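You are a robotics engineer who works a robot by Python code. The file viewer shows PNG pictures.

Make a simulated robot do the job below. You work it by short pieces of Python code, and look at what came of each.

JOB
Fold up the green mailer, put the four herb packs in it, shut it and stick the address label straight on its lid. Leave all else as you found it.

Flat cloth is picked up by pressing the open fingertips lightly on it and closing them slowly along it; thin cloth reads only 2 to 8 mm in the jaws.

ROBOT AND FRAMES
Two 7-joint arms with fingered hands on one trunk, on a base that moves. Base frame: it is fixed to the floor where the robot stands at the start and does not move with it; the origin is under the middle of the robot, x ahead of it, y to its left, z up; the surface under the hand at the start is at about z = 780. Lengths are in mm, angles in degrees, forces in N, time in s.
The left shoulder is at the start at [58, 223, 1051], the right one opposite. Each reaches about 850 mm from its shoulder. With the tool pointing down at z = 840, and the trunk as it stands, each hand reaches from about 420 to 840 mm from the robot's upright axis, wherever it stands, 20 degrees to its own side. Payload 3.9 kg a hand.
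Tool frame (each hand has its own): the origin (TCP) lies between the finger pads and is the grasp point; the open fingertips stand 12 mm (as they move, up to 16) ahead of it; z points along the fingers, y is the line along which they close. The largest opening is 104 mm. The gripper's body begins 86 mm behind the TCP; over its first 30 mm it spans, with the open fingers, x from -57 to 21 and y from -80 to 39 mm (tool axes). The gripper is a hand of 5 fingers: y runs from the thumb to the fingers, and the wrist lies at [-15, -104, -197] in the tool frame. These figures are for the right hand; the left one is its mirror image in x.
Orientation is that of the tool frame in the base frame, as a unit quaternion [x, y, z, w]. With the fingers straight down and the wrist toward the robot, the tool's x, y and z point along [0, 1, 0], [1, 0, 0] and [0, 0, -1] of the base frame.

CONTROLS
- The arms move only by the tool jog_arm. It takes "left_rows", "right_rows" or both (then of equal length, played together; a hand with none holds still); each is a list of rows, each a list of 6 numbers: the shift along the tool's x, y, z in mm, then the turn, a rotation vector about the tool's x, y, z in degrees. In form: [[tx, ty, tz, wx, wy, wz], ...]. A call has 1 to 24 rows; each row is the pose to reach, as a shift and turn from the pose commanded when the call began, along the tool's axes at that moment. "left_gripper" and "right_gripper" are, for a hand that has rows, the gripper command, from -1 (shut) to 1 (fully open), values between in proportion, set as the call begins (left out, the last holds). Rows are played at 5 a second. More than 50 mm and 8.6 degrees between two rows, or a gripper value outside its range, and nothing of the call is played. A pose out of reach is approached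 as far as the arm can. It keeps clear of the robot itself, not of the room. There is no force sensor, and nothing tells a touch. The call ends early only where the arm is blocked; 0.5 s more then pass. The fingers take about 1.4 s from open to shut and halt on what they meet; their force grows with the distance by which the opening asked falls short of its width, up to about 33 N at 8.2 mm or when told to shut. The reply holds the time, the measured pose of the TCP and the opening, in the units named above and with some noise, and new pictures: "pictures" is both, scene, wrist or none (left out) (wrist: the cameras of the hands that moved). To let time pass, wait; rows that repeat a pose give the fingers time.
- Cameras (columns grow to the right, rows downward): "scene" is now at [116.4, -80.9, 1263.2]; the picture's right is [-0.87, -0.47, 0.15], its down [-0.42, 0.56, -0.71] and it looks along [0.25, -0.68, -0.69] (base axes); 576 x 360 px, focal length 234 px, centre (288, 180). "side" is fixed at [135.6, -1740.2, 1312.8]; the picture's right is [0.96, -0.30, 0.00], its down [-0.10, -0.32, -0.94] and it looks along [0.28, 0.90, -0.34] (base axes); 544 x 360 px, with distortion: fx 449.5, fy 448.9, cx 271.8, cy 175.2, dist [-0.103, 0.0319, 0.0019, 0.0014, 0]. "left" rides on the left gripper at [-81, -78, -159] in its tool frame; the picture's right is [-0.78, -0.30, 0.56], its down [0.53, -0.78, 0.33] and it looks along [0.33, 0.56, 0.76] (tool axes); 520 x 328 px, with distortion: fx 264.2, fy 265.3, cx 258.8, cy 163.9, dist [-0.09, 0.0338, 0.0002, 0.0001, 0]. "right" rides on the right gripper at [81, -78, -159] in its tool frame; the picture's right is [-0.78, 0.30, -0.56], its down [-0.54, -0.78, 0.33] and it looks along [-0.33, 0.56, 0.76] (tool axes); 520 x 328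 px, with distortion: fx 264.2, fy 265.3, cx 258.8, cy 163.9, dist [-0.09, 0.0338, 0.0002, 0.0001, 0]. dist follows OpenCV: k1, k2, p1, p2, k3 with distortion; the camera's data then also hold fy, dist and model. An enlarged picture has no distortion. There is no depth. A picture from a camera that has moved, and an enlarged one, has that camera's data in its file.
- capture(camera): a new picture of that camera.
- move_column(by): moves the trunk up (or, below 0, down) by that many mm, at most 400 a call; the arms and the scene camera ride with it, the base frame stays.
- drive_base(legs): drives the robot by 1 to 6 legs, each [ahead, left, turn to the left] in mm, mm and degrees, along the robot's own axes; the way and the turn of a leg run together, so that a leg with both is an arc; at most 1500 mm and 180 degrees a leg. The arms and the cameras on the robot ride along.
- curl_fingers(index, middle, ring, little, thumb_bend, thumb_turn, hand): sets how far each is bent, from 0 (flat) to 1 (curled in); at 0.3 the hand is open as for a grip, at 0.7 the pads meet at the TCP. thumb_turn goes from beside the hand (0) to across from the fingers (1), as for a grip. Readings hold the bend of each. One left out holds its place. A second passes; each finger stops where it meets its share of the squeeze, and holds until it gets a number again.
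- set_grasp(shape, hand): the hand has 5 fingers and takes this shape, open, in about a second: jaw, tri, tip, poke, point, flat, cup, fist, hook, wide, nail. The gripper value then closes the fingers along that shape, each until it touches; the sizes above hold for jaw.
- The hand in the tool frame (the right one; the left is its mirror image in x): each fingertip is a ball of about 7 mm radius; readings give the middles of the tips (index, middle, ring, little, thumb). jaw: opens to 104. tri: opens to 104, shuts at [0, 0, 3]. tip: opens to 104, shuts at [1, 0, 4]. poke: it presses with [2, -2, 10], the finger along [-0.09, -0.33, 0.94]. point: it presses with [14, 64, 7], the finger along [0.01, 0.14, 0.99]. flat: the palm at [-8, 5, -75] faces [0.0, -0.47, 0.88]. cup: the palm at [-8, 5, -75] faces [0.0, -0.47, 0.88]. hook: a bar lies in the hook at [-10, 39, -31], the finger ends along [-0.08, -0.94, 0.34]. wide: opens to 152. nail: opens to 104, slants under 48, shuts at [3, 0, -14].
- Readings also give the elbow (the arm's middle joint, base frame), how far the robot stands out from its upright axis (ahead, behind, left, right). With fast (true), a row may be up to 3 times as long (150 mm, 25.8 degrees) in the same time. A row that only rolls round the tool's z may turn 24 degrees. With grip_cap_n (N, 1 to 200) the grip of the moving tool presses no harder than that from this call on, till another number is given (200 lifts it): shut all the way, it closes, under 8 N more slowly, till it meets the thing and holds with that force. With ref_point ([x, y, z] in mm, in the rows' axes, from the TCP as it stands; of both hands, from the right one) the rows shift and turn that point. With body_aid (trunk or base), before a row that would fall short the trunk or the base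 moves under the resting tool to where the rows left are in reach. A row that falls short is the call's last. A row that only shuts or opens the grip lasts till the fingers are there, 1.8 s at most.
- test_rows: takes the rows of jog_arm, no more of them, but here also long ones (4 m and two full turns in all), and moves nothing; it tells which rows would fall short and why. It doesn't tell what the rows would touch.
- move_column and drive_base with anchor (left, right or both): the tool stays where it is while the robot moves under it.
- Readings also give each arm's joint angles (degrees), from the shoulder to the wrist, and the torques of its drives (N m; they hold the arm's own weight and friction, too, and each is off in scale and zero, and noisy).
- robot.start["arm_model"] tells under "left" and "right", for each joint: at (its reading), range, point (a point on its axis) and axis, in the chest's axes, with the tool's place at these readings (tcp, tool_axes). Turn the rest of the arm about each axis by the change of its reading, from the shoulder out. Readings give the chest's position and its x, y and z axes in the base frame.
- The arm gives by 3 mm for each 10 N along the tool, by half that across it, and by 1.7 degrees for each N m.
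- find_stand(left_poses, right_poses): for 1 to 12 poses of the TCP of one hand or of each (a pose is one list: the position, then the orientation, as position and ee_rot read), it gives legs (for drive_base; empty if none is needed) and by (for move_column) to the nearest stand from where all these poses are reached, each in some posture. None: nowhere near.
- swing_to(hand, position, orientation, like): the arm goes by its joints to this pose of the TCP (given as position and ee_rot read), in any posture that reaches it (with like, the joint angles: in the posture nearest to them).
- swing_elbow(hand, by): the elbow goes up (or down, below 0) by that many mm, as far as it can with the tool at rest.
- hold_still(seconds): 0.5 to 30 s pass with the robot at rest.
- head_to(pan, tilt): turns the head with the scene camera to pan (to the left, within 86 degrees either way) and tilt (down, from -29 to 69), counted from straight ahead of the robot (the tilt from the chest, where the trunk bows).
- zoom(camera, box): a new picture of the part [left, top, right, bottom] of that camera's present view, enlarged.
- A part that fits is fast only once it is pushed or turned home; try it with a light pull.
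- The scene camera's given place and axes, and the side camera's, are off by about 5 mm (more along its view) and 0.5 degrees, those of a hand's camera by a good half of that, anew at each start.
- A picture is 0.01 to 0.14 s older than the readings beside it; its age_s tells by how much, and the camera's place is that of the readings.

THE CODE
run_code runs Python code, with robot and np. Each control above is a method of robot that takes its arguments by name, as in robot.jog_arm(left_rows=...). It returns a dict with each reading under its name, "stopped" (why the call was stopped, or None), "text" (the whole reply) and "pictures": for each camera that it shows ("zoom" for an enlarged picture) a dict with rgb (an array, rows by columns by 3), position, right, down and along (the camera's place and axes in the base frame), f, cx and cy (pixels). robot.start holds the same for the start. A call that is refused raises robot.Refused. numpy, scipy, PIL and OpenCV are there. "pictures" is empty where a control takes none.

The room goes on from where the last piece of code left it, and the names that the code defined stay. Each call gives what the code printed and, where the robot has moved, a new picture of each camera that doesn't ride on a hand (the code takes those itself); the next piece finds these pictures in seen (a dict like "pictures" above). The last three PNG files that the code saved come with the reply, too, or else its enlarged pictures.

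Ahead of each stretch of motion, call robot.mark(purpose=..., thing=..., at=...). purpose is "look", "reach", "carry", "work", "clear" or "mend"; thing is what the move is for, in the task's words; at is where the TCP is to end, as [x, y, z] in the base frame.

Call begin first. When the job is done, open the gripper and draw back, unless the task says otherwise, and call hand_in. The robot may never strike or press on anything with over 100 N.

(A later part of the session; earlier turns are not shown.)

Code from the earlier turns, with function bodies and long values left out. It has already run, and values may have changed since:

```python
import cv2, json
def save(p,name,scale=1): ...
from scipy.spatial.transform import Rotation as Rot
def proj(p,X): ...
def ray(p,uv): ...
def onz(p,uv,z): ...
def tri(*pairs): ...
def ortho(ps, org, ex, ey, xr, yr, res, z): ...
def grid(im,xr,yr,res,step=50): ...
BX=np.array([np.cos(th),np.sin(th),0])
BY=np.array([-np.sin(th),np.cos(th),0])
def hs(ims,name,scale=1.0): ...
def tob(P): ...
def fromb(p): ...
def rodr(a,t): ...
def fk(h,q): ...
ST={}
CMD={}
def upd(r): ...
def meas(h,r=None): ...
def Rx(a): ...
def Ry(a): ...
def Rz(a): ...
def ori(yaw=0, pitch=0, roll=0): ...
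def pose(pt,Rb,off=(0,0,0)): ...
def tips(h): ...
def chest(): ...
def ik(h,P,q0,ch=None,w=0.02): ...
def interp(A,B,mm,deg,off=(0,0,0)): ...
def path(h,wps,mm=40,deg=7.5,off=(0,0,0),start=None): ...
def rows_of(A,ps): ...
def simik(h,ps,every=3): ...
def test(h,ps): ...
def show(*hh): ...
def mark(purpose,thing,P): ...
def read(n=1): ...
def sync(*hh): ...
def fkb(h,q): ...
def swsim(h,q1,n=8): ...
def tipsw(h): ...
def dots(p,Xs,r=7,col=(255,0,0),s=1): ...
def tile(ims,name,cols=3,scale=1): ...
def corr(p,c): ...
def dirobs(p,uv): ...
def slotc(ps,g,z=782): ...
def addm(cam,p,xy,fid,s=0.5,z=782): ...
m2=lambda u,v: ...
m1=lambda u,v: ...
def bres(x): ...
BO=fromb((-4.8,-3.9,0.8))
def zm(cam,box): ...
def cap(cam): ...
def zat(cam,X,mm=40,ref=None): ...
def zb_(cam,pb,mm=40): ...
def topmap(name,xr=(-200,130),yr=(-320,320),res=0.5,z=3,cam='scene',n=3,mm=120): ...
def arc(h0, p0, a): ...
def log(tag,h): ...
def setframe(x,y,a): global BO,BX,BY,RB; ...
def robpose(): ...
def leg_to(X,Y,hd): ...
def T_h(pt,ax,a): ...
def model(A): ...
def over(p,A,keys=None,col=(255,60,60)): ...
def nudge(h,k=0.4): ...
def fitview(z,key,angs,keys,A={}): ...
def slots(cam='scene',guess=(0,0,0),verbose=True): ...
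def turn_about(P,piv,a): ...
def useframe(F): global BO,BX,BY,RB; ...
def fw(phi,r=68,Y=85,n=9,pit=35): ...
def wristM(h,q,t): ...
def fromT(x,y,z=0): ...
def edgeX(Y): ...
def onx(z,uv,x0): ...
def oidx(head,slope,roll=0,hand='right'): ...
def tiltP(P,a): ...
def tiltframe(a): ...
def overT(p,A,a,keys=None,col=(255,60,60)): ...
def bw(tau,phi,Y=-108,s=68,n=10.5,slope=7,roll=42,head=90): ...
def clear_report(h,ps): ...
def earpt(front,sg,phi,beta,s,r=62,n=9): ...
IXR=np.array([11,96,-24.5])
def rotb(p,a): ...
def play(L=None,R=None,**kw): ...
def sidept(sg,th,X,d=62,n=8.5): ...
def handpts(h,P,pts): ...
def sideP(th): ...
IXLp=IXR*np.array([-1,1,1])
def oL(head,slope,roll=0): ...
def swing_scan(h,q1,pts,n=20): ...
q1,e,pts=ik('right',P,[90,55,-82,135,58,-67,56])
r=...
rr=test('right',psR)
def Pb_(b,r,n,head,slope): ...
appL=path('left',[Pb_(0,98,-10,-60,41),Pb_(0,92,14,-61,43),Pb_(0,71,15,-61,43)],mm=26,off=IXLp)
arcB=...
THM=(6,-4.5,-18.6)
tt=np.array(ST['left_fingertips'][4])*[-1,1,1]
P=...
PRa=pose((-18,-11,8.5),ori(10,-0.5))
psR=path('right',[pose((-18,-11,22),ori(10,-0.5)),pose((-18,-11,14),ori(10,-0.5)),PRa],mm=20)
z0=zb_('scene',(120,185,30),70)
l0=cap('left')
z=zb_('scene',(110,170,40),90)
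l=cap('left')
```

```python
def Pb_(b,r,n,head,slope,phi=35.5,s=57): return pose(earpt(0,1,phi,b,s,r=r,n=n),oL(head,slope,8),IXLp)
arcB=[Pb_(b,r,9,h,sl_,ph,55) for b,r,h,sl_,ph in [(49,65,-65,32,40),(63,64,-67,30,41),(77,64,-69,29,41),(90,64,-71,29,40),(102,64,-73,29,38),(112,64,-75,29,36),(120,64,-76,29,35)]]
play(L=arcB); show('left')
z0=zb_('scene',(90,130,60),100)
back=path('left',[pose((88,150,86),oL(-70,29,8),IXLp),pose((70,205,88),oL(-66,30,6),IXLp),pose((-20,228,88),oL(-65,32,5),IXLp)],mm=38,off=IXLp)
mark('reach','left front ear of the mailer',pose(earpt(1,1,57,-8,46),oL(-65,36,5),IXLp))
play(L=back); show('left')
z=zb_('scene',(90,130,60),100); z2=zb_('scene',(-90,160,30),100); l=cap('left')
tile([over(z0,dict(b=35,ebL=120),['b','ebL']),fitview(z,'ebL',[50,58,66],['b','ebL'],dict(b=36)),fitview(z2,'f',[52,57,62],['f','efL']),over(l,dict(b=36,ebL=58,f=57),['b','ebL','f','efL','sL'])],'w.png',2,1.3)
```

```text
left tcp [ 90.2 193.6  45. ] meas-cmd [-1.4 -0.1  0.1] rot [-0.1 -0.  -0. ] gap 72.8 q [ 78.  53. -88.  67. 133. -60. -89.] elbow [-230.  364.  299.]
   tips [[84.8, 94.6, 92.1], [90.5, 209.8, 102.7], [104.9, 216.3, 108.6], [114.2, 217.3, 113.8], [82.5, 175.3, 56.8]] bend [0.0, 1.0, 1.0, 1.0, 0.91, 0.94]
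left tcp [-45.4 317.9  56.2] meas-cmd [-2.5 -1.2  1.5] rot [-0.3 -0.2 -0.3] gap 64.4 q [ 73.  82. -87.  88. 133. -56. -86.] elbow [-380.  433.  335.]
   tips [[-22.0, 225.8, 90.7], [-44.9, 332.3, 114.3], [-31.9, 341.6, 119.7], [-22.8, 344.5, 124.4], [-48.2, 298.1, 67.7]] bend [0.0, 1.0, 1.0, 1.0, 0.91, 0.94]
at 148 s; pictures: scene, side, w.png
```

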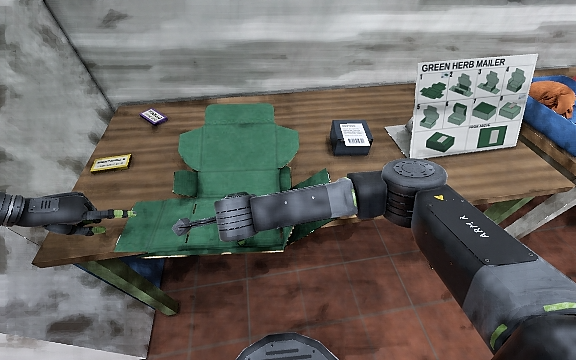

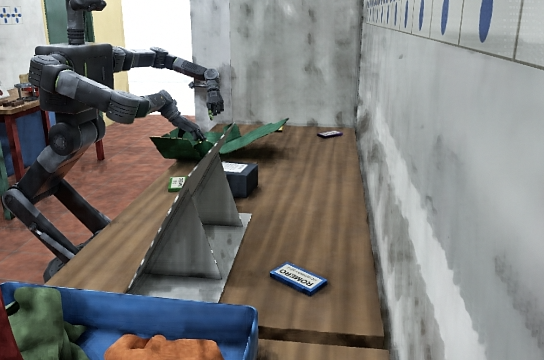

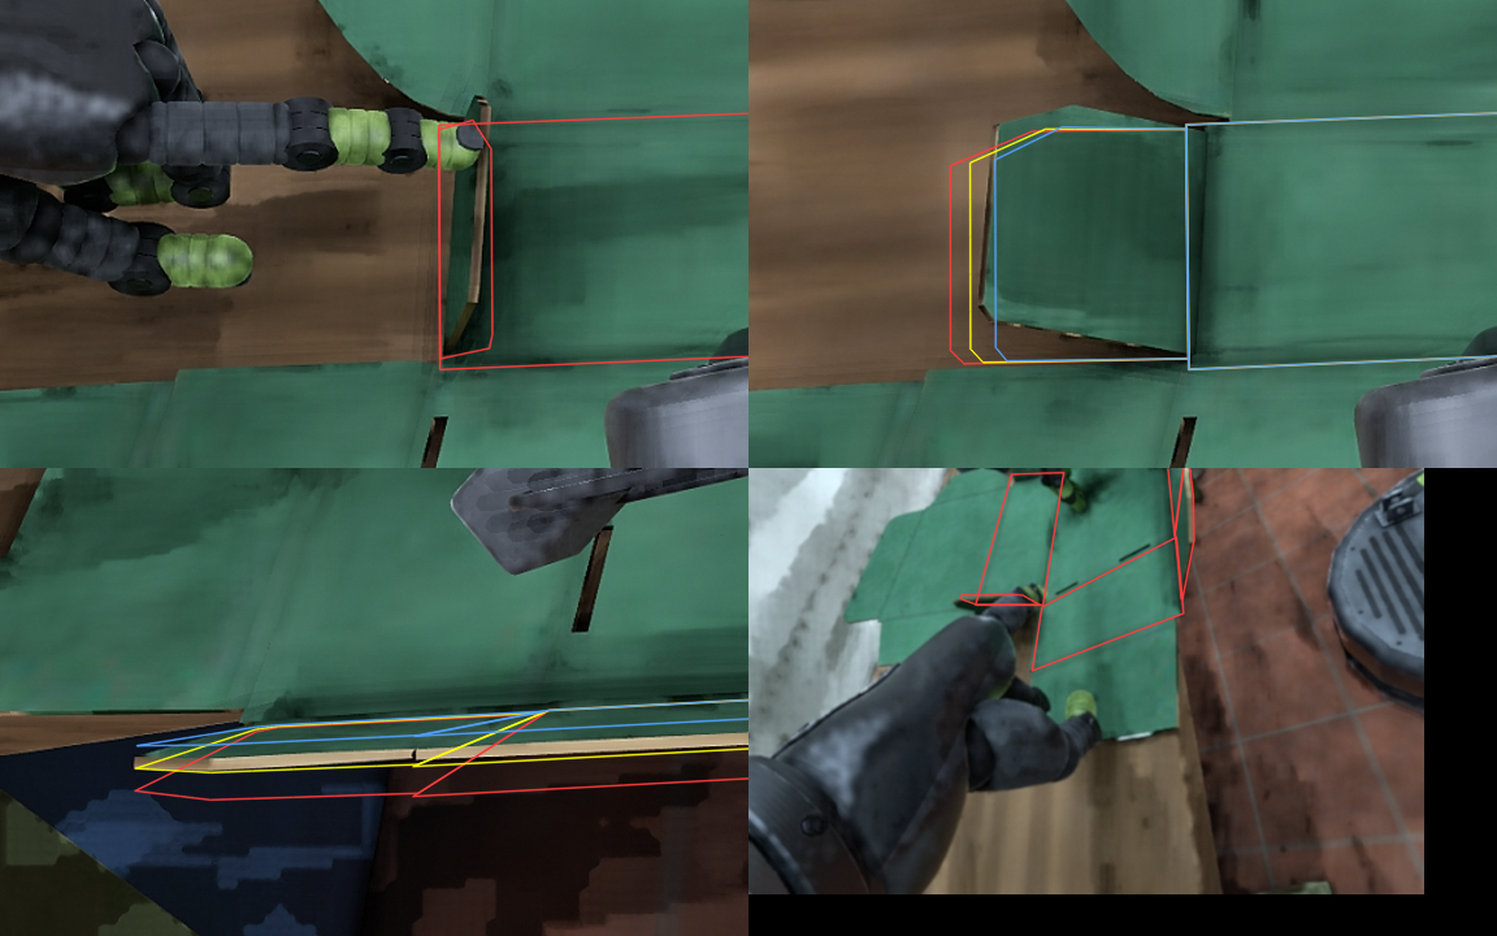

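```python
O=oL(-66,34,5)
ps=path('left',[pose((-105,228,70),O,IXLp),pose((-130,208,44),O,IXLp)],mm=42,off=IXLp)
arcF=[pose(earpt(1,1,np.interp(b,[0,50,90,120],[58,62,62,57]),b,40,r=63),oL(-66-12*max(b,0)/120,34-6*max(b,0)/120,5),IXLp) for b in [-9,2,15,28,41,54,67,80,92,103,112,120]]
for P in [ps[-1],arcF[0],arcF[3],arcF[6],arcF[-1]]: print(handpts('left',P,[IXR,THM,tt,(-50,21,-30),(81,-78,-159),(-15,-104,-197)]).tolist())
simik('left',ps+arcF,4); rr=test('left',ps+arcF)
print('right cam',handpts('right',meas('right'),[(81,-78,-159)]))
```

```text
[[-130.0, 208.0, 44.0], [-161.0, 303.0, 32.0], [-155.0, 280.0, 25.0], [-100.0, 300.0, 49.0], [-269.0, 350.0, 161.0], [-193.0, 410.0, 204.0]]
[[-119.0, 186.0, 25.0], [-149.0, 282.0, 13.0], [-143.0, 259.0, 6.0], [-89.0, 278.0, 30.0], [-258.0, 328.0, 142.0], [-181.0, 389.0, 185.0]]
[[-83.0, 185.0, 47.0], [-108.0, 282.0, 32.0], [-103.0, 258.0, 26.0], [-49.0, 276.0, 50.0], [-216.0, 337.0, 159.0], [-137.0, 394.0, 202.0]]
[[-52.0, 158.0, 62.0], [-71.0, 256.0, 44.0], [-68.0, 232.0, 39.0], [-12.0, 247.0, 63.0], [-176.0, 322.0, 168.0], [-94.0, 375.0, 210.0]]
[[-54.0, 102.0, 67.0], [-64.0, 200.0, 45.0], [-62.0, 175.0, 40.0], [-6.0, 186.0, 64.0], [-163.0, 281.0, 164.0], [-76.0, 328.0, 204.0]]
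0 [ 72.  86. -88.  93. 132. -54. -86.] 0.0 elbow [-400.  439.  340.] wrist [-115.  433.  237.]
4 [ 66.  92. -95. 107. 130. -39. -89.] 0.0 elbow [-431.  441.  349.] wrist [-182.  389.  186.]
8 [ 70.  85. -91.  99. 131. -48. -88.] 0.0 elbow [-391.  438.  333.] wrist [-121.  391.  206.]
12 [ 72.  77. -90.  96. 131. -50. -86.] 0.0 elbow [-350.  429.  319.] wrist [-78. 354. 209.]
15 [ 71.  75. -90.  99. 130. -48. -86.] 0.0 elbow [-341.  426.  314.] wrist [-76. 328. 204.]
left every row is in reach
left fingertips at the last pose, as now bent (base frame): [[368.0, 162.0, 849.0], [426.0, 255.0, 865.0], [441.0, 253.0, 870.0], [451.0, 249.0, 875.0], [400.0, 230.0, 821.0]]
right cam [[-110.   55.  172.]]
at 148 s; pictures: scene, side
```

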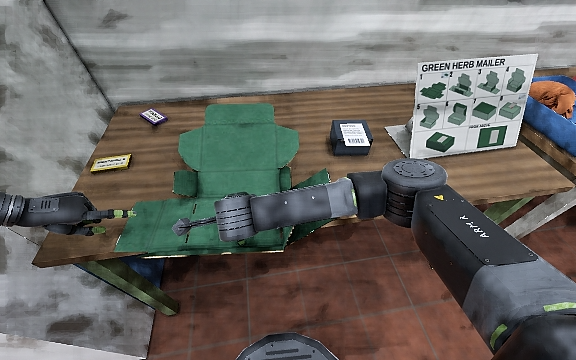

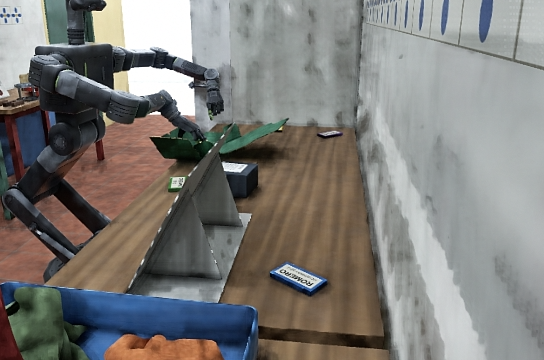

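```python
play(L=ps+arcF[:1])
mark('work','left front ear of the mailer',arcF[-2])
play(L=arcF[1:-1]); show('left')
z0=zb_('scene',(-70,130,50),110)
back=path('left',[pose((-50,158,64),oL(-70,28,5),IXLp),pose((-72,205,58),oL(-62,24,5),IXLp)],mm=34,off=IXLp)
mark('reach','left side wall of the mailer',fromb((-120,255,-50)))
play(L=back); show()
z=zb_('scene',(-70,150,40),130); l=cap('left')
tile([over(z0,dict(f=58,efL=112),['f','efL']),fitview(z,'efL',[50,58,66],['f','efL','sL'],dict(f=55)),over(l,dict(f=55,efL=58,b=24,ebL=62),['f','efL','ebL','sL','iL']),fitview(zb_('side',(50,0,40),300),'b',[20,25,30],['b','l','t'])],'w.png',2,1.3)
print([round(edgeX(y),1) for y in(-300,-190,0,190,300)])
```

```text
left tcp [-53.1 201.4  29.8] meas-cmd [-0.6 -0.5  0.9] rot [ 0.  -0.   0.1] gap 74.8 q [ 70.  76. -89.  98. 131. -49. -86.] elbow [-344.  421.  319.]
   tips [[-47.2, 103.4, 82.7], [-50.4, 218.7, 87.1], [-35.8, 225.3, 92.3], [-26.3, 226.5, 97.1], [-60.1, 183.3, 42.3]] bend [0.0, 1.0, 1.0, 1.0, 0.91, 0.94]
left tcp [-97.4 288.7  13.2] meas-cmd [-0.4 -1.2  1. ] rot [-0.2  0.1  0.3] gap 63.5 q [  59.   89.  -88.   97.  151.  -43. -104.] elbow [-417.  435.  347.]
   tips [[-72.1, 204.4, 59.0], [-101.3, 310.1, 69.0], [-89.3, 320.8, 73.9], [-80.6, 324.8, 78.7], [-99.8, 270.3, 26.9]] bend [0.0, 1.0, 1.0, 1.0, 0.91, 0.94]
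right tcp [-16.2 -11.2  14.2] meas-cmd [ 1.8 -0.2  5.7] rot [-0.  -1.1  0.2] gap 84.8 q [ 74.   7. -97.  99.  31. -83.  90.] elbow [-108. -348.  245.]
   tips [[31.0, 3.2, 10.4], [34.5, -13.2, 11.7], [37.1, -29.1, 15.5], [40.3, -44.4, 29.5], [-64.7, -20.1, 10.3]] bend [0.38, 0.37, 0.38, 0.38, 0.37, 0.98]
[np.float64(-8.6), np.float64(-19.8), np.float64(-39.1), np.float64(-58.5), np.float64(-69.7)]
at 153 s; pictures: scene, side, w.png
```

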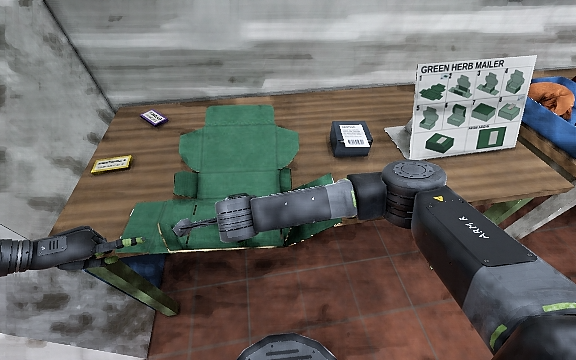

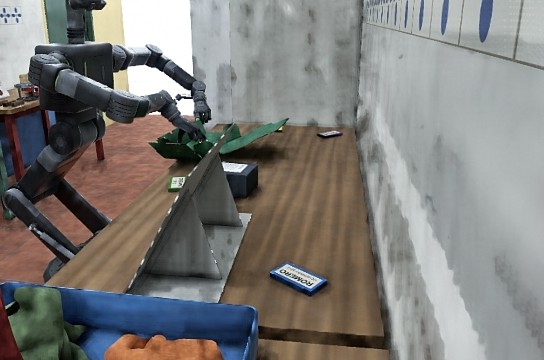

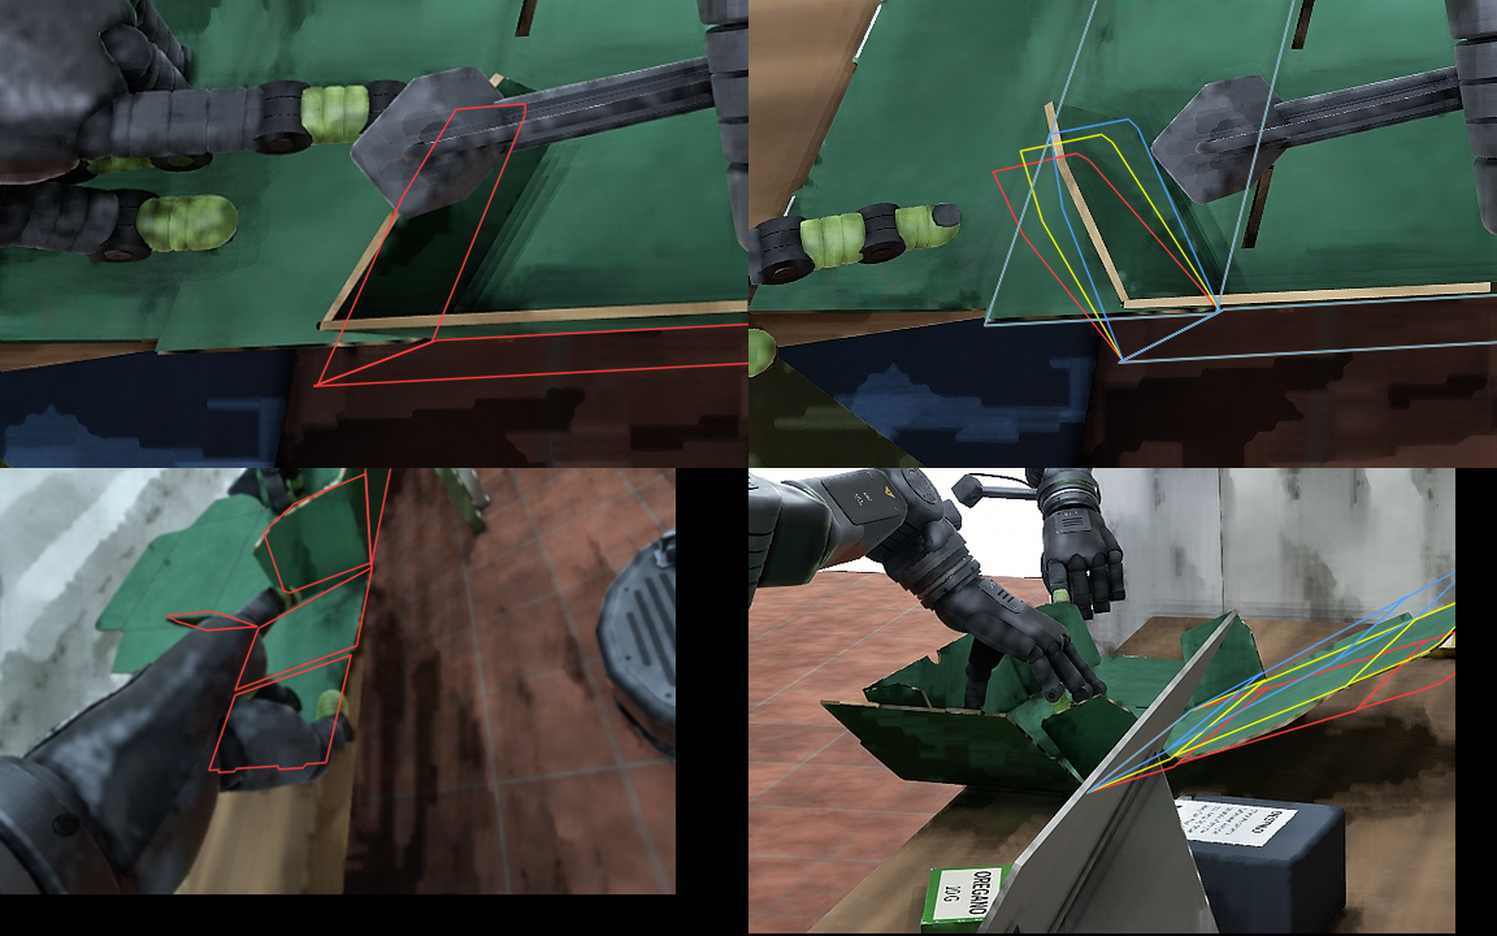

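```python
ref=cap('scene')
ps_=[zat('scene',fromb((-70,y,0)),90,ref) for y in(170,260,350,440)]
im=grid(ortho([ref]+ps_,BO,BX,BY,(-130,0),(110,500),0.3,BO[2]),(-130,0),(110,500),0.3,20)
for y in range(120,500,10): cv2.circle(im,(int((500-y)/0.3),int((0-edgeX(y))/0.3)),1,(255,0,0),-1)
l=cap('left'); zl=zat('left',fromb((-70,290,0)),90,l)
im2=grid(ortho([l,zl],BO,BX,BY,(-130,0),(110,500),0.3,BO[2]),(-130,0),(110,500),0.3,20)
for y in range(120,500,10): cv2.circle(im2,(int((500-y)/0.3),int((0-edgeX(y))/0.3)),1,(255,0,0),-1)
tile([im,im2],'w.png',1,1)
```

```text
at 153 s; pictures: w.png
```

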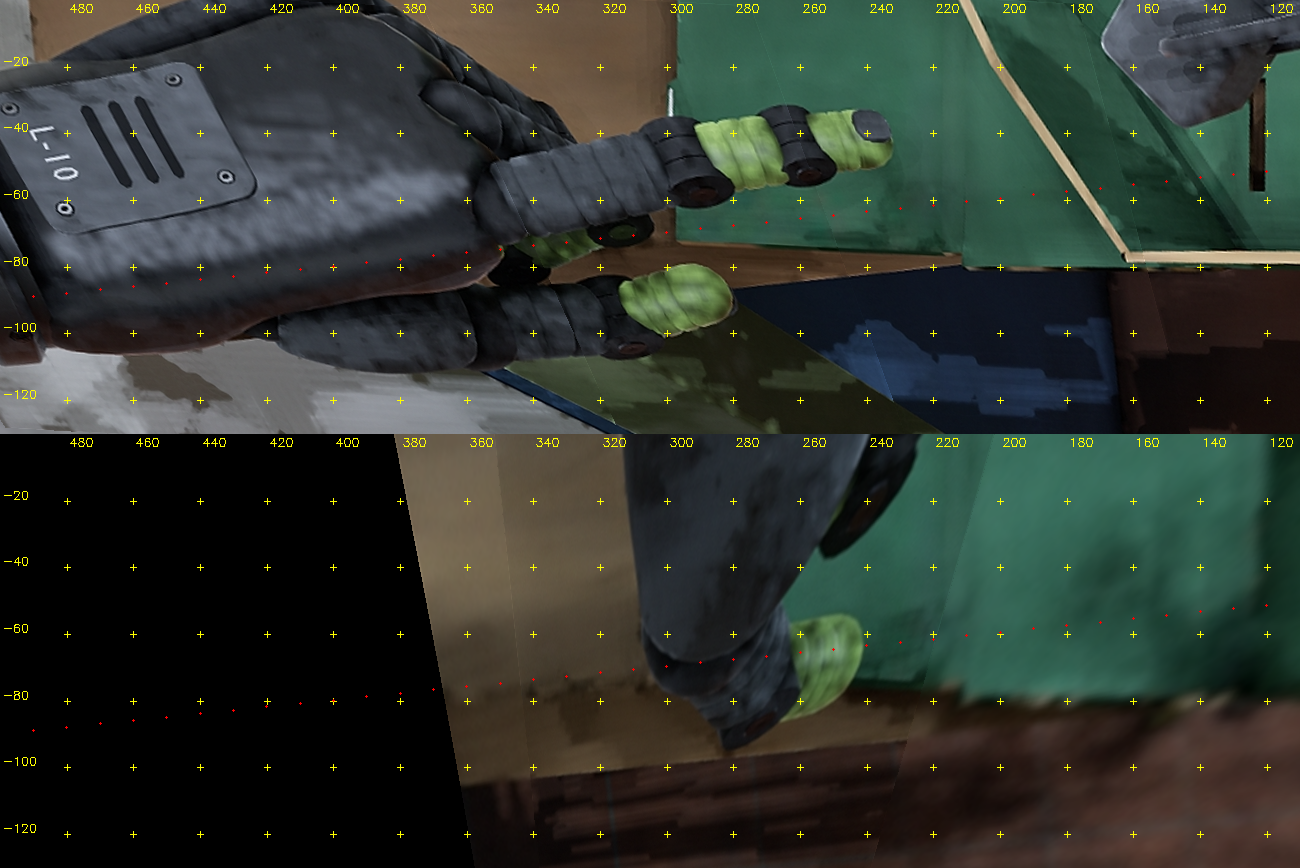

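```python
def planLside(roll,h0,sl0):
    ps=path('left',[pose((-108,200,36),oL(-48,18,(5+roll)/2),IXLp),pose((-110,198,-2),oL(h0-4,sl0+2,roll),IXLp),pose((-96,194,-17),oL(h0,sl0,roll),IXLp),pose((-70,186,-16),oL(h0,sl0,roll),IXLp)],mm=36,off=IXLp)
    arc=[pose(sidept(1,t,np.interp(t,[0,20,95,106],[-70,-66,-56,-54]),d=60),oL(np.interp(t,[0,35,95,106],[h0,h0-10,-74,-80]),np.interp(t,[0,30,95,106],[sl0,sl0+3,20,23]),np.interp(t,[0,90],[roll,0])),IXLp) for t in [1,11,22,33,44,55,65,74,83,91,98,104]]
    return ps,arc
for roll,h0,sl0 in [(0,-32,8),(-15,-32,8),(-15,-36,12)]:
    ps,arc=planLside(roll,h0,sl0); print(roll,h0,sl0,len(ps)); simik('left',ps+arc,3); test('left',ps+arc)
    for P in [ps[1],ps[3],ps[-1],arc[2],arc[4],arc[6]]: print(handpts('left',P,[IXR,THM,(-50,21,-30),(-42,10,-75),(81,-78,-159)]).tolist())
```

```text
0 -32 8 8
0 [  57.   92.  -92.  101.  159.  -36. -110.] 0.0 elbow [-430.  442.  350.] wrist [-192.  419.  163.]
3 [ 107.  104. -147.  111.  164.  -24. -116.] 20.7 elbow [-501.  432.  324.] wrist [-273.  391.  129.]
4 [ 107.  107. -147.  113.  164.  -21. -115.] 42.0 elbow [-519.  427.  321.] wrist [-290.  384.  127.]
5 [ 106.  111. -147.  115.  164.  -19. -114.] 64.0 elbow [-536.  421.  317.] wrist [-305.  378.  127.]
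6 [ 107.  110. -147.  117.  164.  -15. -112.] 89.8 elbow [-535.  421.  317.] wrist [-302.  368.  131.]
7 [ 107.  105. -147.  118.  164.  -10. -108.] 96.6 elbow [-505.  431.  323.] wrist [-276.  357.  139.]
8 [ 108.  106. -147.  117.  164.  -11. -108.] 87.9 elbow [-509.  430.  321.] wrist [-276.  359.  140.]
9 [ 109.  104. -147.  116.  164.  -13. -108.] 75.1 elbow [-500.  432.  323.] wrist [-267.  364.  141.]
10 [ 109.  102. -147.  114.  164.  -16. -108.] 62.0 elbow [-490.  434.  325.] wrist [-257.  368.  143.]
11 [ 110.  100. -147.  113.  164.  -18. -108.] 49.6 elbow [-478.  437.  328.] wrist [-245.  370.  145.]
12 [ 111.   96. -147.  111.  164.  -22. -109.] 38.1 elbow [-457.  439.  334.] wrist [-225.  376.  149.]
13 [ 111.   92. -147.  108.  164.  -27. -109.] 29.7 elbow [-433.  441.  341.] wrist [-202.  380.  155.]
15 [  41.   83.  -72.   98.  156.  -39. -104.] 0.0 elbow [-397.  437.  314.] wrist [-149.  386.  147.]
18 [ 51.  76. -73.  92. 140. -52. -94.] 0.0 elbow [-360.  428.  293.] wrist [-90. 369. 168.]
19 [ 54.  73. -73.  91. 136. -55. -92.] 0.0 elbow [-348.  424.  289.] wrist [-75. 362. 174.]
left every row is in reach
left fingertips at the last pose, as now bent (base frame): [[378.0, 180.0, 842.0], [435.0, 275.0, 847.0], [451.0, 273.0, 851.0], [461.0, 270.0, 855.0], [405.0, 247.0, 808.0]]
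[[-96.0, 202.0, 43.0], [-146.0, 282.0, 7.0], [-89.0, 297.0, 29.0], [-112.0, 311.0, 68.0], [-278.0, 325.0, 113.0]]
[[-109.0, 199.0, 23.0], [-169.0, 267.0, -21.0], [-116.0, 293.0, 1.0], [-142.0, 306.0, 38.0], [-311.0, 297.0, 78.0]]
[[-70.0, 186.0, -16.0], [-139.0, 235.0, -71.0], [-95.0, 274.0, -49.0], [-126.0, 284.0, -15.0], [-292.0, 242.0, 13.0]]
[[-66.0, 187.0, 16.0], [-130.0, 244.0, -36.0], [-82.0, 277.0, -14.0], [-111.0, 290.0, 21.0], [-279.0, 266.0, 54.0]]
[[-63.0, 177.0, 37.0], [-120.0, 245.0, -11.0], [-66.0, 270.0, 10.0], [-92.0, 286.0, 46.0], [-261.0, 286.0, 85.0]]
[[-60.0, 161.0, 52.0], [-104.0, 241.0, 9.0], [-46.0, 254.0, 29.0], [-67.0, 273.0, 67.0], [-232.0, 304.0, 111.0]]
-15 -32 8 8
0 [  57.   91.  -92.  100.  159.  -37. -108.] 0.0 elbow [-429.  442.  349.] wrist [-192.  420.  161.]
3 [ 106.  103. -147.  110.  164.  -27. -107.] 23.3 elbow [-498.  433.  326.] wrist [-273.  393.  126.]
4 [ 106.  107. -147.  112.  164.  -24. -104.] 45.4 elbow [-515.  428.  323.] wrist [-290.  385.  125.]
5 [ 105.  110. -147.  115.  164.  -22. -101.] 67.5 elbow [-532.  423.  320.] wrist [-305.  378.  125.]
6 [ 106.  110. -147.  117.  164.  -17.  -98.] 93.4 elbow [-531.  423.  320.] wrist [-303.  368.  129.]
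7 [ 106.  104. -147.  117.  164.  -13.  -94.] 100.1 elbow [-503.  431.  325.] wrist [-277.  357.  137.]
8 [ 107.  105. -147.  117.  164.  -14.  -95.] 91.4 elbow [-506.  430.  323.] wrist [-277.  359.  138.]
9 [ 108.  104. -147.  116.  164.  -16.  -96.] 78.0 elbow [-498.  432.  324.] wrist [-269.  364.  139.]
10 [ 109.  102. -147.  114.  164.  -18.  -98.] 64.3 elbow [-488.  435.  326.] wrist [-257.  369.  141.]
11 [ 109.  100. -147.  113.  164.  -20. -100.] 51.4 elbow [-476.  437.  329.] wrist [-246.  371.  143.]
12 [ 110.   96. -147.  110.  164.  -24. -101.] 39.5 elbow [-455.  440.  334.] wrist [-225.  377.  147.]
13 [ 111.   92. -147.  107.  164.  -28. -103.] 30.6 elbow [-432.  441.  341.] wrist [-202.  381.  153.]
15 [  43.   83.  -74.   98.  156.  -40. -102.] 0.0 elbow [-396.  437.  314.] wrist [-149.  387.  145.]
18 [ 52.  76. -74.  92. 140. -52. -94.] 0.0 elbow [-359.  428.  295.] wrist [-90. 369. 168.]
19 [ 55.  74. -75.  91. 137. -55. -92.] 0.0 elbow [-348.  424.  291.] wrist [-75. 362. 174.]
left every row is in reach
left fingertips at the last pose, as now bent (base frame): [[378.0, 180.0, 842.0], [435.0, 275.0, 847.0], [451.0, 273.0, 851.0], [461.0, 270.0, 855.0], [405.0, 247.0, 808.0]]
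[[-96.0, 202.0, 43.0], [-150.0, 278.0, 6.0], [-93.0, 296.0, 24.0], [-113.0, 312.0, 63.0], [-277.0, 324.0, 118.0]]
[[-109.0, 199.0, 23.0], [-177.0, 259.0, -21.0], [-123.0, 289.0, -9.0], [-146.0, 306.0, 29.0], [-308.0, 296.0, 89.0]]
[[-70.0, 186.0, -16.0], [-148.0, 220.0, -70.0], [-104.0, 264.0, -63.0], [-131.0, 280.0, -28.0], [-289.0, 243.0, 31.0]]
[[-66.0, 187.0, 16.0], [-138.0, 234.0, -36.0], [-89.0, 271.0, -25.0], [-115.0, 288.0, 11.0], [-277.0, 265.0, 67.0]]
[[-63.0, 177.0, 37.0], [-126.0, 239.0, -11.0], [-72.0, 267.0, 3.0], [-95.0, 285.0, 40.0], [-259.0, 284.0, 94.0]]
[[-60.0, 161.0, 52.0], [-108.0, 238.0, 9.0], [-50.0, 253.0, 25.0], [-69.0, 273.0, 63.0], [-231.0, 303.0, 116.0]]
-15 -36 12 7
0 [  57.   91.  -92.  100.  159.  -37. -108.] 0.0 elbow [-429.  442.  349.] wrist [-192.  420.  161.]
3 [ 106.  103. -147.  110.  164.  -26. -105.] 25.5 elbow [-494.  434.  328.] wrist [-273.  392.  125.]
4 [ 104.  105. -147.  112.  164.  -23. -100.] 49.7 elbow [-507.  431.  327.] wrist [-289.  383.  122.]
5 [ 104.  105. -147.  115.  164.  -18.  -98.] 75.0 elbow [-507.  431.  327.] wrist [-287.  371.  126.]
6 [ 105.  100. -147.  115.  164.  -14.  -94.] 81.3 elbow [-479.  437.  331.] wrist [-262.  360.  134.]
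7 [ 106.  101. -147.  115.  164.  -15.  -94.] 72.8 elbow [-483.  436.  330.] wrist [-262.  363.  135.]
8 [ 107.   99. -147.  113.  164.  -18.  -96.] 60.0 elbow [-474.  437.  331.] wrist [-252.  369.  136.]
9 [ 108.   97. -147.  111.  164.  -20.  -98.] 46.9 elbow [-464.  439.  333.] wrist [-240.  374.  139.]
10 [ 109.   95. -147.  110.  164.  -23.  -99.] 35.4 elbow [-452.  440.  336.] wrist [-227.  377.  142.]
11 [ 110.   92. -147.  107.  164.  -27. -101.] 27.2 elbow [-435.  441.  340.] wrist [-209.  382.  147.]
12 [  27.   86.  -63.  100.  164.  -34. -105.] 0.2 elbow [-413.  439.  321.] wrist [-181.  390.  132.]
15 [ 38.  80. -63.  96. 144. -46. -95.] 0.0 elbow [-387.  433.  298.] wrist [-124.  382.  158.]
18 [ 46.  73. -64.  91. 133. -57. -90.] 0.0 elbow [-353.  423.  277.] wrist [-75. 362. 174.]
left every row is in reach
left fingertips at the last pose, as now bent (base frame): [[378.0, 180.0, 842.0], [435.0, 275.0, 847.0], [451.0, 273.0, 851.0], [461.0, 270.0, 855.0], [405.0, 247.0, 808.0]]
[[-96.0, 202.0, 43.0], [-150.0, 278.0, 6.0], [-93.0, 296.0, 24.0], [-113.0, 312.0, 63.0], [-277.0, 324.0, 118.0]]
[[-109.0, 199.0, 17.0], [-179.0, 257.0, -26.0], [-126.0, 289.0, -16.0], [-147.0, 305.0, 23.0], [-307.0, 294.0, 88.0]]
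[[-70.0, 186.0, -16.0], [-148.0, 227.0, -64.0], [-101.0, 268.0, -58.0], [-125.0, 285.0, -21.0], [-281.0, 255.0, 46.0]]
[[-66.0, 187.0, 16.0], [-137.0, 241.0, -30.0], [-85.0, 274.0, -20.0], [-108.0, 292.0, 18.0], [-267.0, 277.0, 82.0]]
[[-63.0, 177.0, 37.0], [-124.0, 245.0, -6.0], [-68.0, 269.0, 7.0], [-88.0, 287.0, 45.0], [-250.0, 293.0, 106.0]]
[[-60.0, 161.0, 52.0], [-106.0, 241.0, 12.0], [-47.0, 254.0, 27.0], [-65.0, 273.0, 66.0], [-225.0, 307.0, 123.0]]
at 153 s; pictures: scene, side
```

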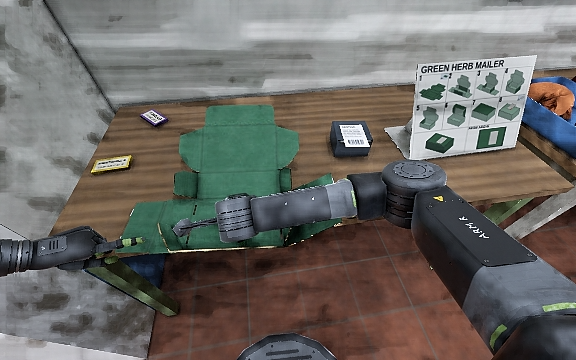

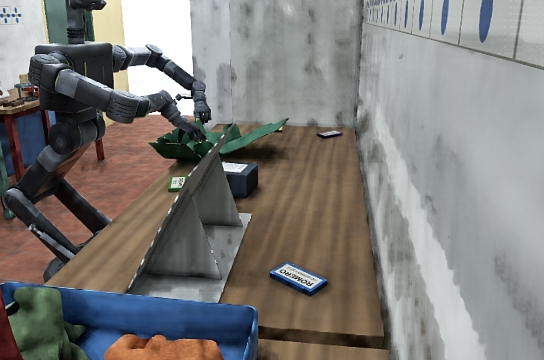

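```python
ps,arc=planLside(0,-34,9)
mark('reach','left side wall of the mailer',ps[-1])
play(L=ps); show('left')
z=zb_('scene',(-80,190,0),90); l=cap('left'); zl=zb_('left',(-75,186,-5),70)
T_=[fromb(t) for t in tips('left')[:1]]
tile([dots(z,T_),dots(l,T_),over({**zl,'rgb':dots(zl,T_)},dict(f=66,efL=62),['sL','iL'])],'w.png',2,1.3)
```

```text
left tcp [-123.8  234.   -83.9] meas-cmd [-0.2 -1.4  0.1] rot [-0.3  0.2  0.1] gap 63.5 q [-30.  42.  11. 101. 116. -34. -86.] elbow [-552.  326.  143.]
   tips [[-70.1, 185.2, -16.3], [-146.5, 262.0, -36.1], [-141.8, 278.0, -33.7], [-137.0, 286.7, -29.8], [-119.5, 220.3, -65.9]] bend [0.0, 1.0, 1.0, 1.0, 0.92, 0.94]
at 158 s; pictures: scene, side, w.png
```

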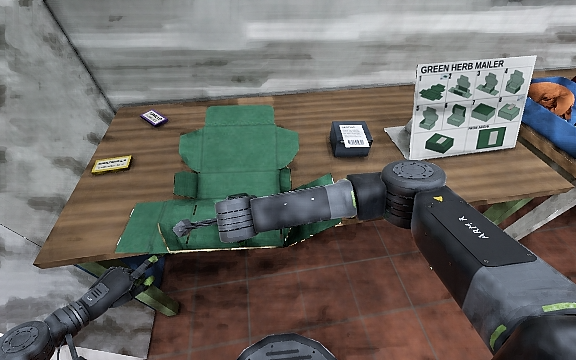

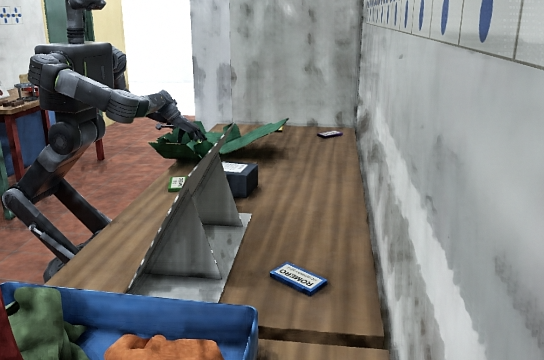

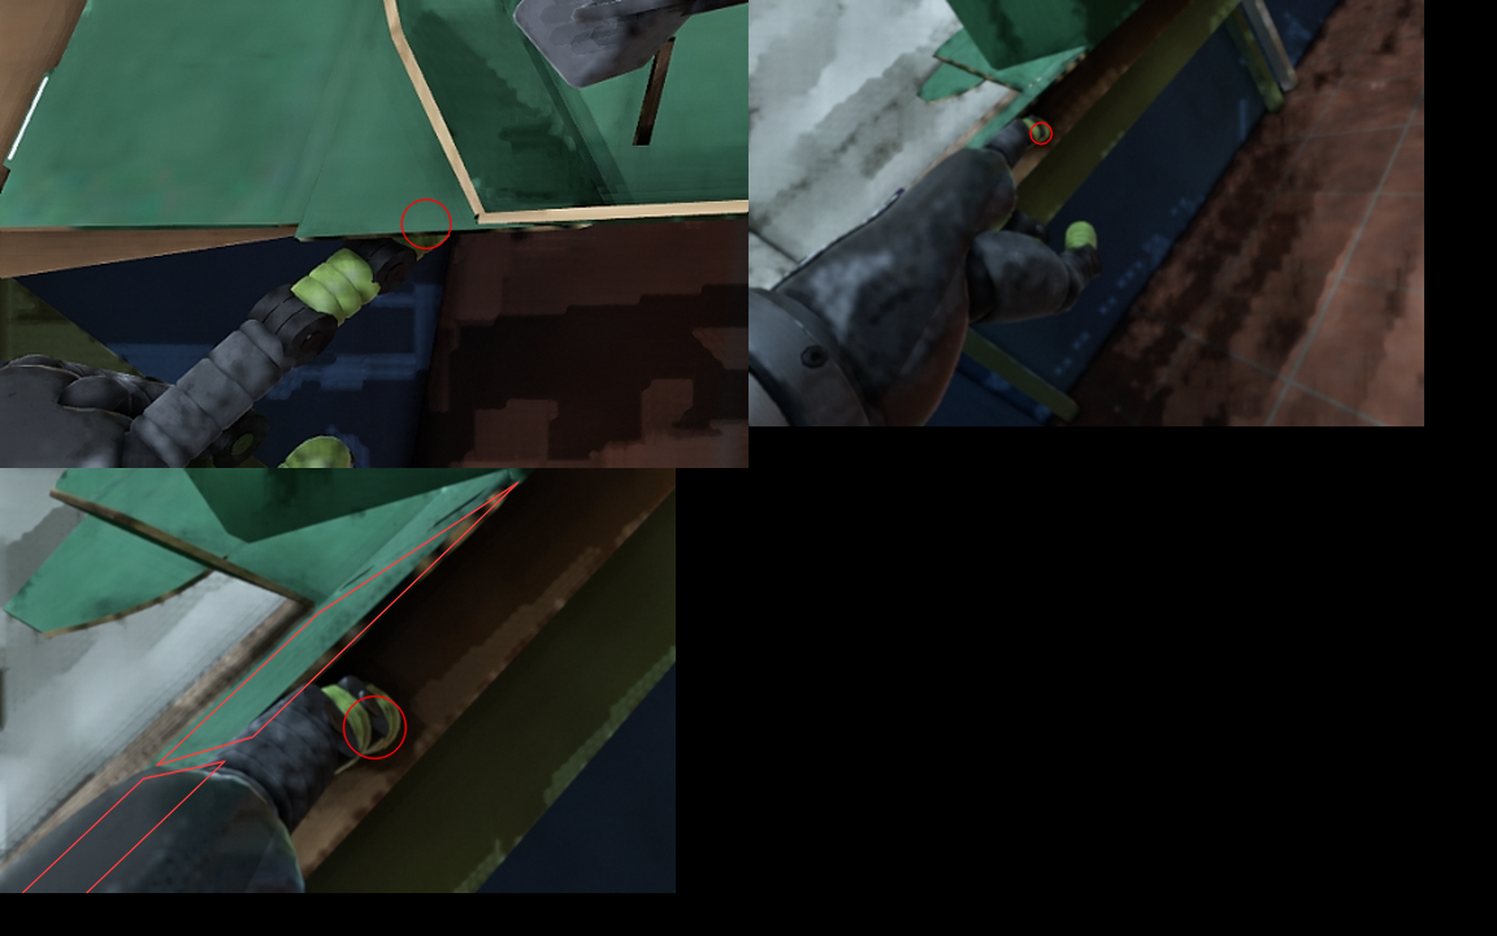

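```python
mark('work','left side wall of the mailer',arc[-1])
test('left',arc)
play(L=arc[:7]); show()
z=zb_('scene',(-20,160,50),170); l=cap('left'); r=cap('right')
A=dict(f=63,efL=70,b=24,ebL=62,sL=60)
tile([over(p,A,['f','efL','ebL','sL','iL']) for p in (z,l,r)],'w.png',2,1.3)
```

```text
left every row is in reach
left fingertips at the last pose, as now bent (base frame): [[378.0, 180.0, 842.0], [435.0, 275.0, 847.0], [450.0, 273.0, 851.0], [461.0, 270.0, 855.0], [405.0, 247.0, 808.0]]
left tcp [-91.7 236.9  -6. ] meas-cmd [ 0.1  1.4 -0. ] rot [-0.2 -0.  -0.1] gap 62.6 q [-13.  61.   3.  99. 119. -54. -80.] elbow [-464.  394.  205.]
   tips [[-67.3, 160.0, 50.5], [-97.4, 266.4, 45.8], [-86.2, 278.6, 48.8], [-77.9, 284.0, 52.9], [-92.8, 220.7, 10.5]] bend [0.01, 1.0, 1.0, 1.0, 0.92, 0.94]
right tcp [-17.2 -12.2  13.3] meas-cmd [ 0.8 -1.2  4.8] rot [-0.  -1.1  0. ] gap 81.2 q [ 74.   7. -97.  99.  31. -83.  90.] elbow [-108. -348.  245.]
   tips [[30.0, 2.1, 9.5], [29.8, -16.6, 10.1], [36.0, -30.2, 14.6], [39.2, -45.5, 28.6], [-66.1, -21.1, 10.0]] bend [0.38, 0.4, 0.38, 0.38, 0.39, 0.98]
at 160 s; pictures: scene, side, w.png
```

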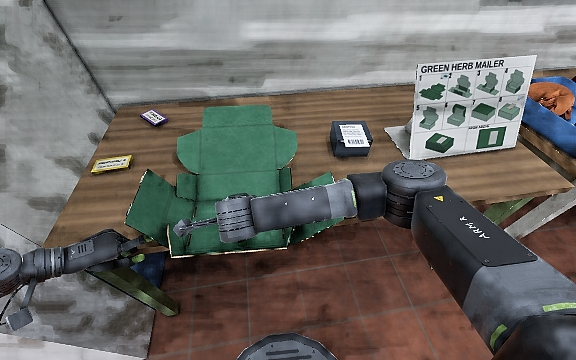

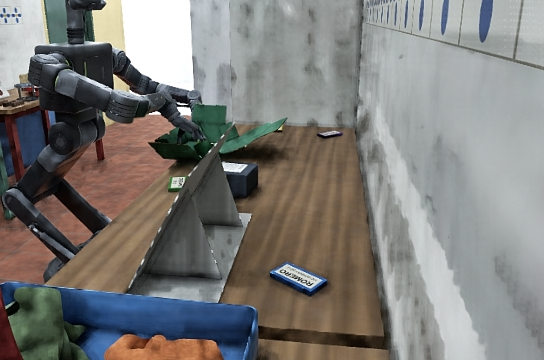

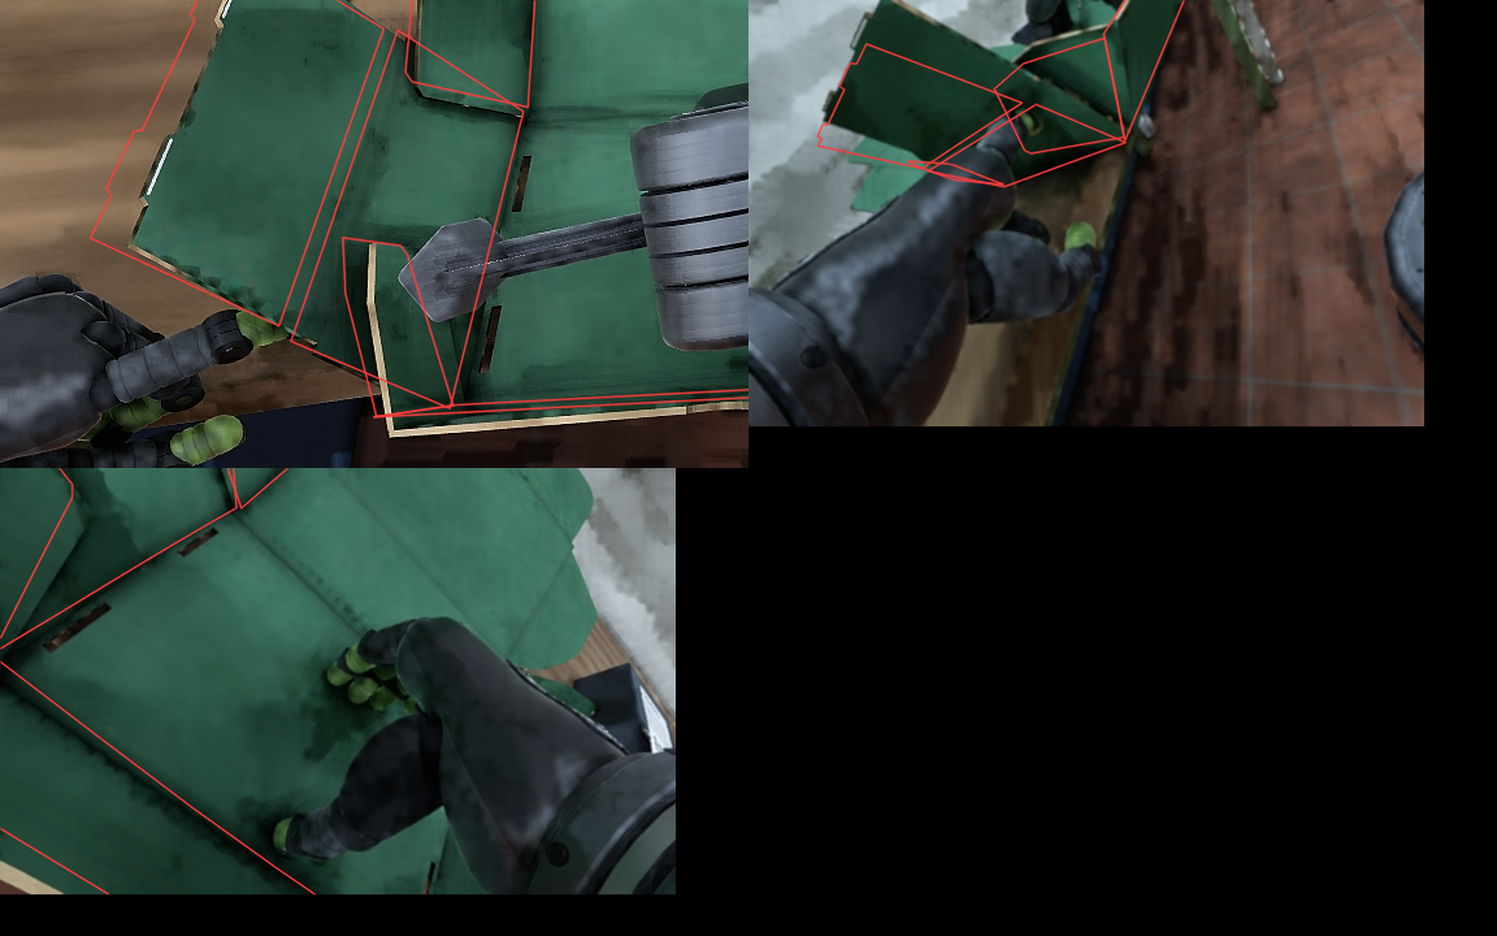

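```python
play(L=arc[7:]); show()
z=zb_('scene',(-20,130,60),170); l=cap('left'); r=cap('right')
A=dict(f=58,efL=105,b=24,ebL=100,sL=100)
tile([over(p,A,['f','efL','ebL','sL','iL']) for p in (z,l,r)],'w.png',2,1.3)
print(slots())
```

```text
left tcp [-61.7 207.4  13.1] meas-cmd [-1.6 -0.7  0.7] rot [-0.3  0.1 -0.2] gap 59.0 q [ 17.  58. -17.  91. 111. -74. -79.] elbow [-375.  388.  191.]
   tips [[-46.4, 125.2, 57.4], [-55.9, 231.6, 67.6], [-41.1, 238.8, 71.1], [-31.4, 240.6, 75.2], [-67.9, 191.0, 28.1]] bend [0.03, 1.0, 1.0, 1.0, 0.92, 0.94]
right tcp [-18.6 -12.1  13.8] meas-cmd [-0.6 -1.1  5.3] rot [-0.2 -1.  -0.1] gap 83.4 q [ 74.   7. -97.  99.  31. -84.  90.] elbow [-108. -348.  245.]
   tips [[28.7, 2.1, 10.0], [33.4, -13.0, 11.3], [34.6, -30.2, 15.1], [37.8, -45.5, 29.2], [-67.5, -20.8, 10.6]] bend [0.38, 0.37, 0.38, 0.38, 0.39, 0.98]
{'LB': [36.3, 118.8]}
None
at 162 s; pictures: scene, side, w.png
```

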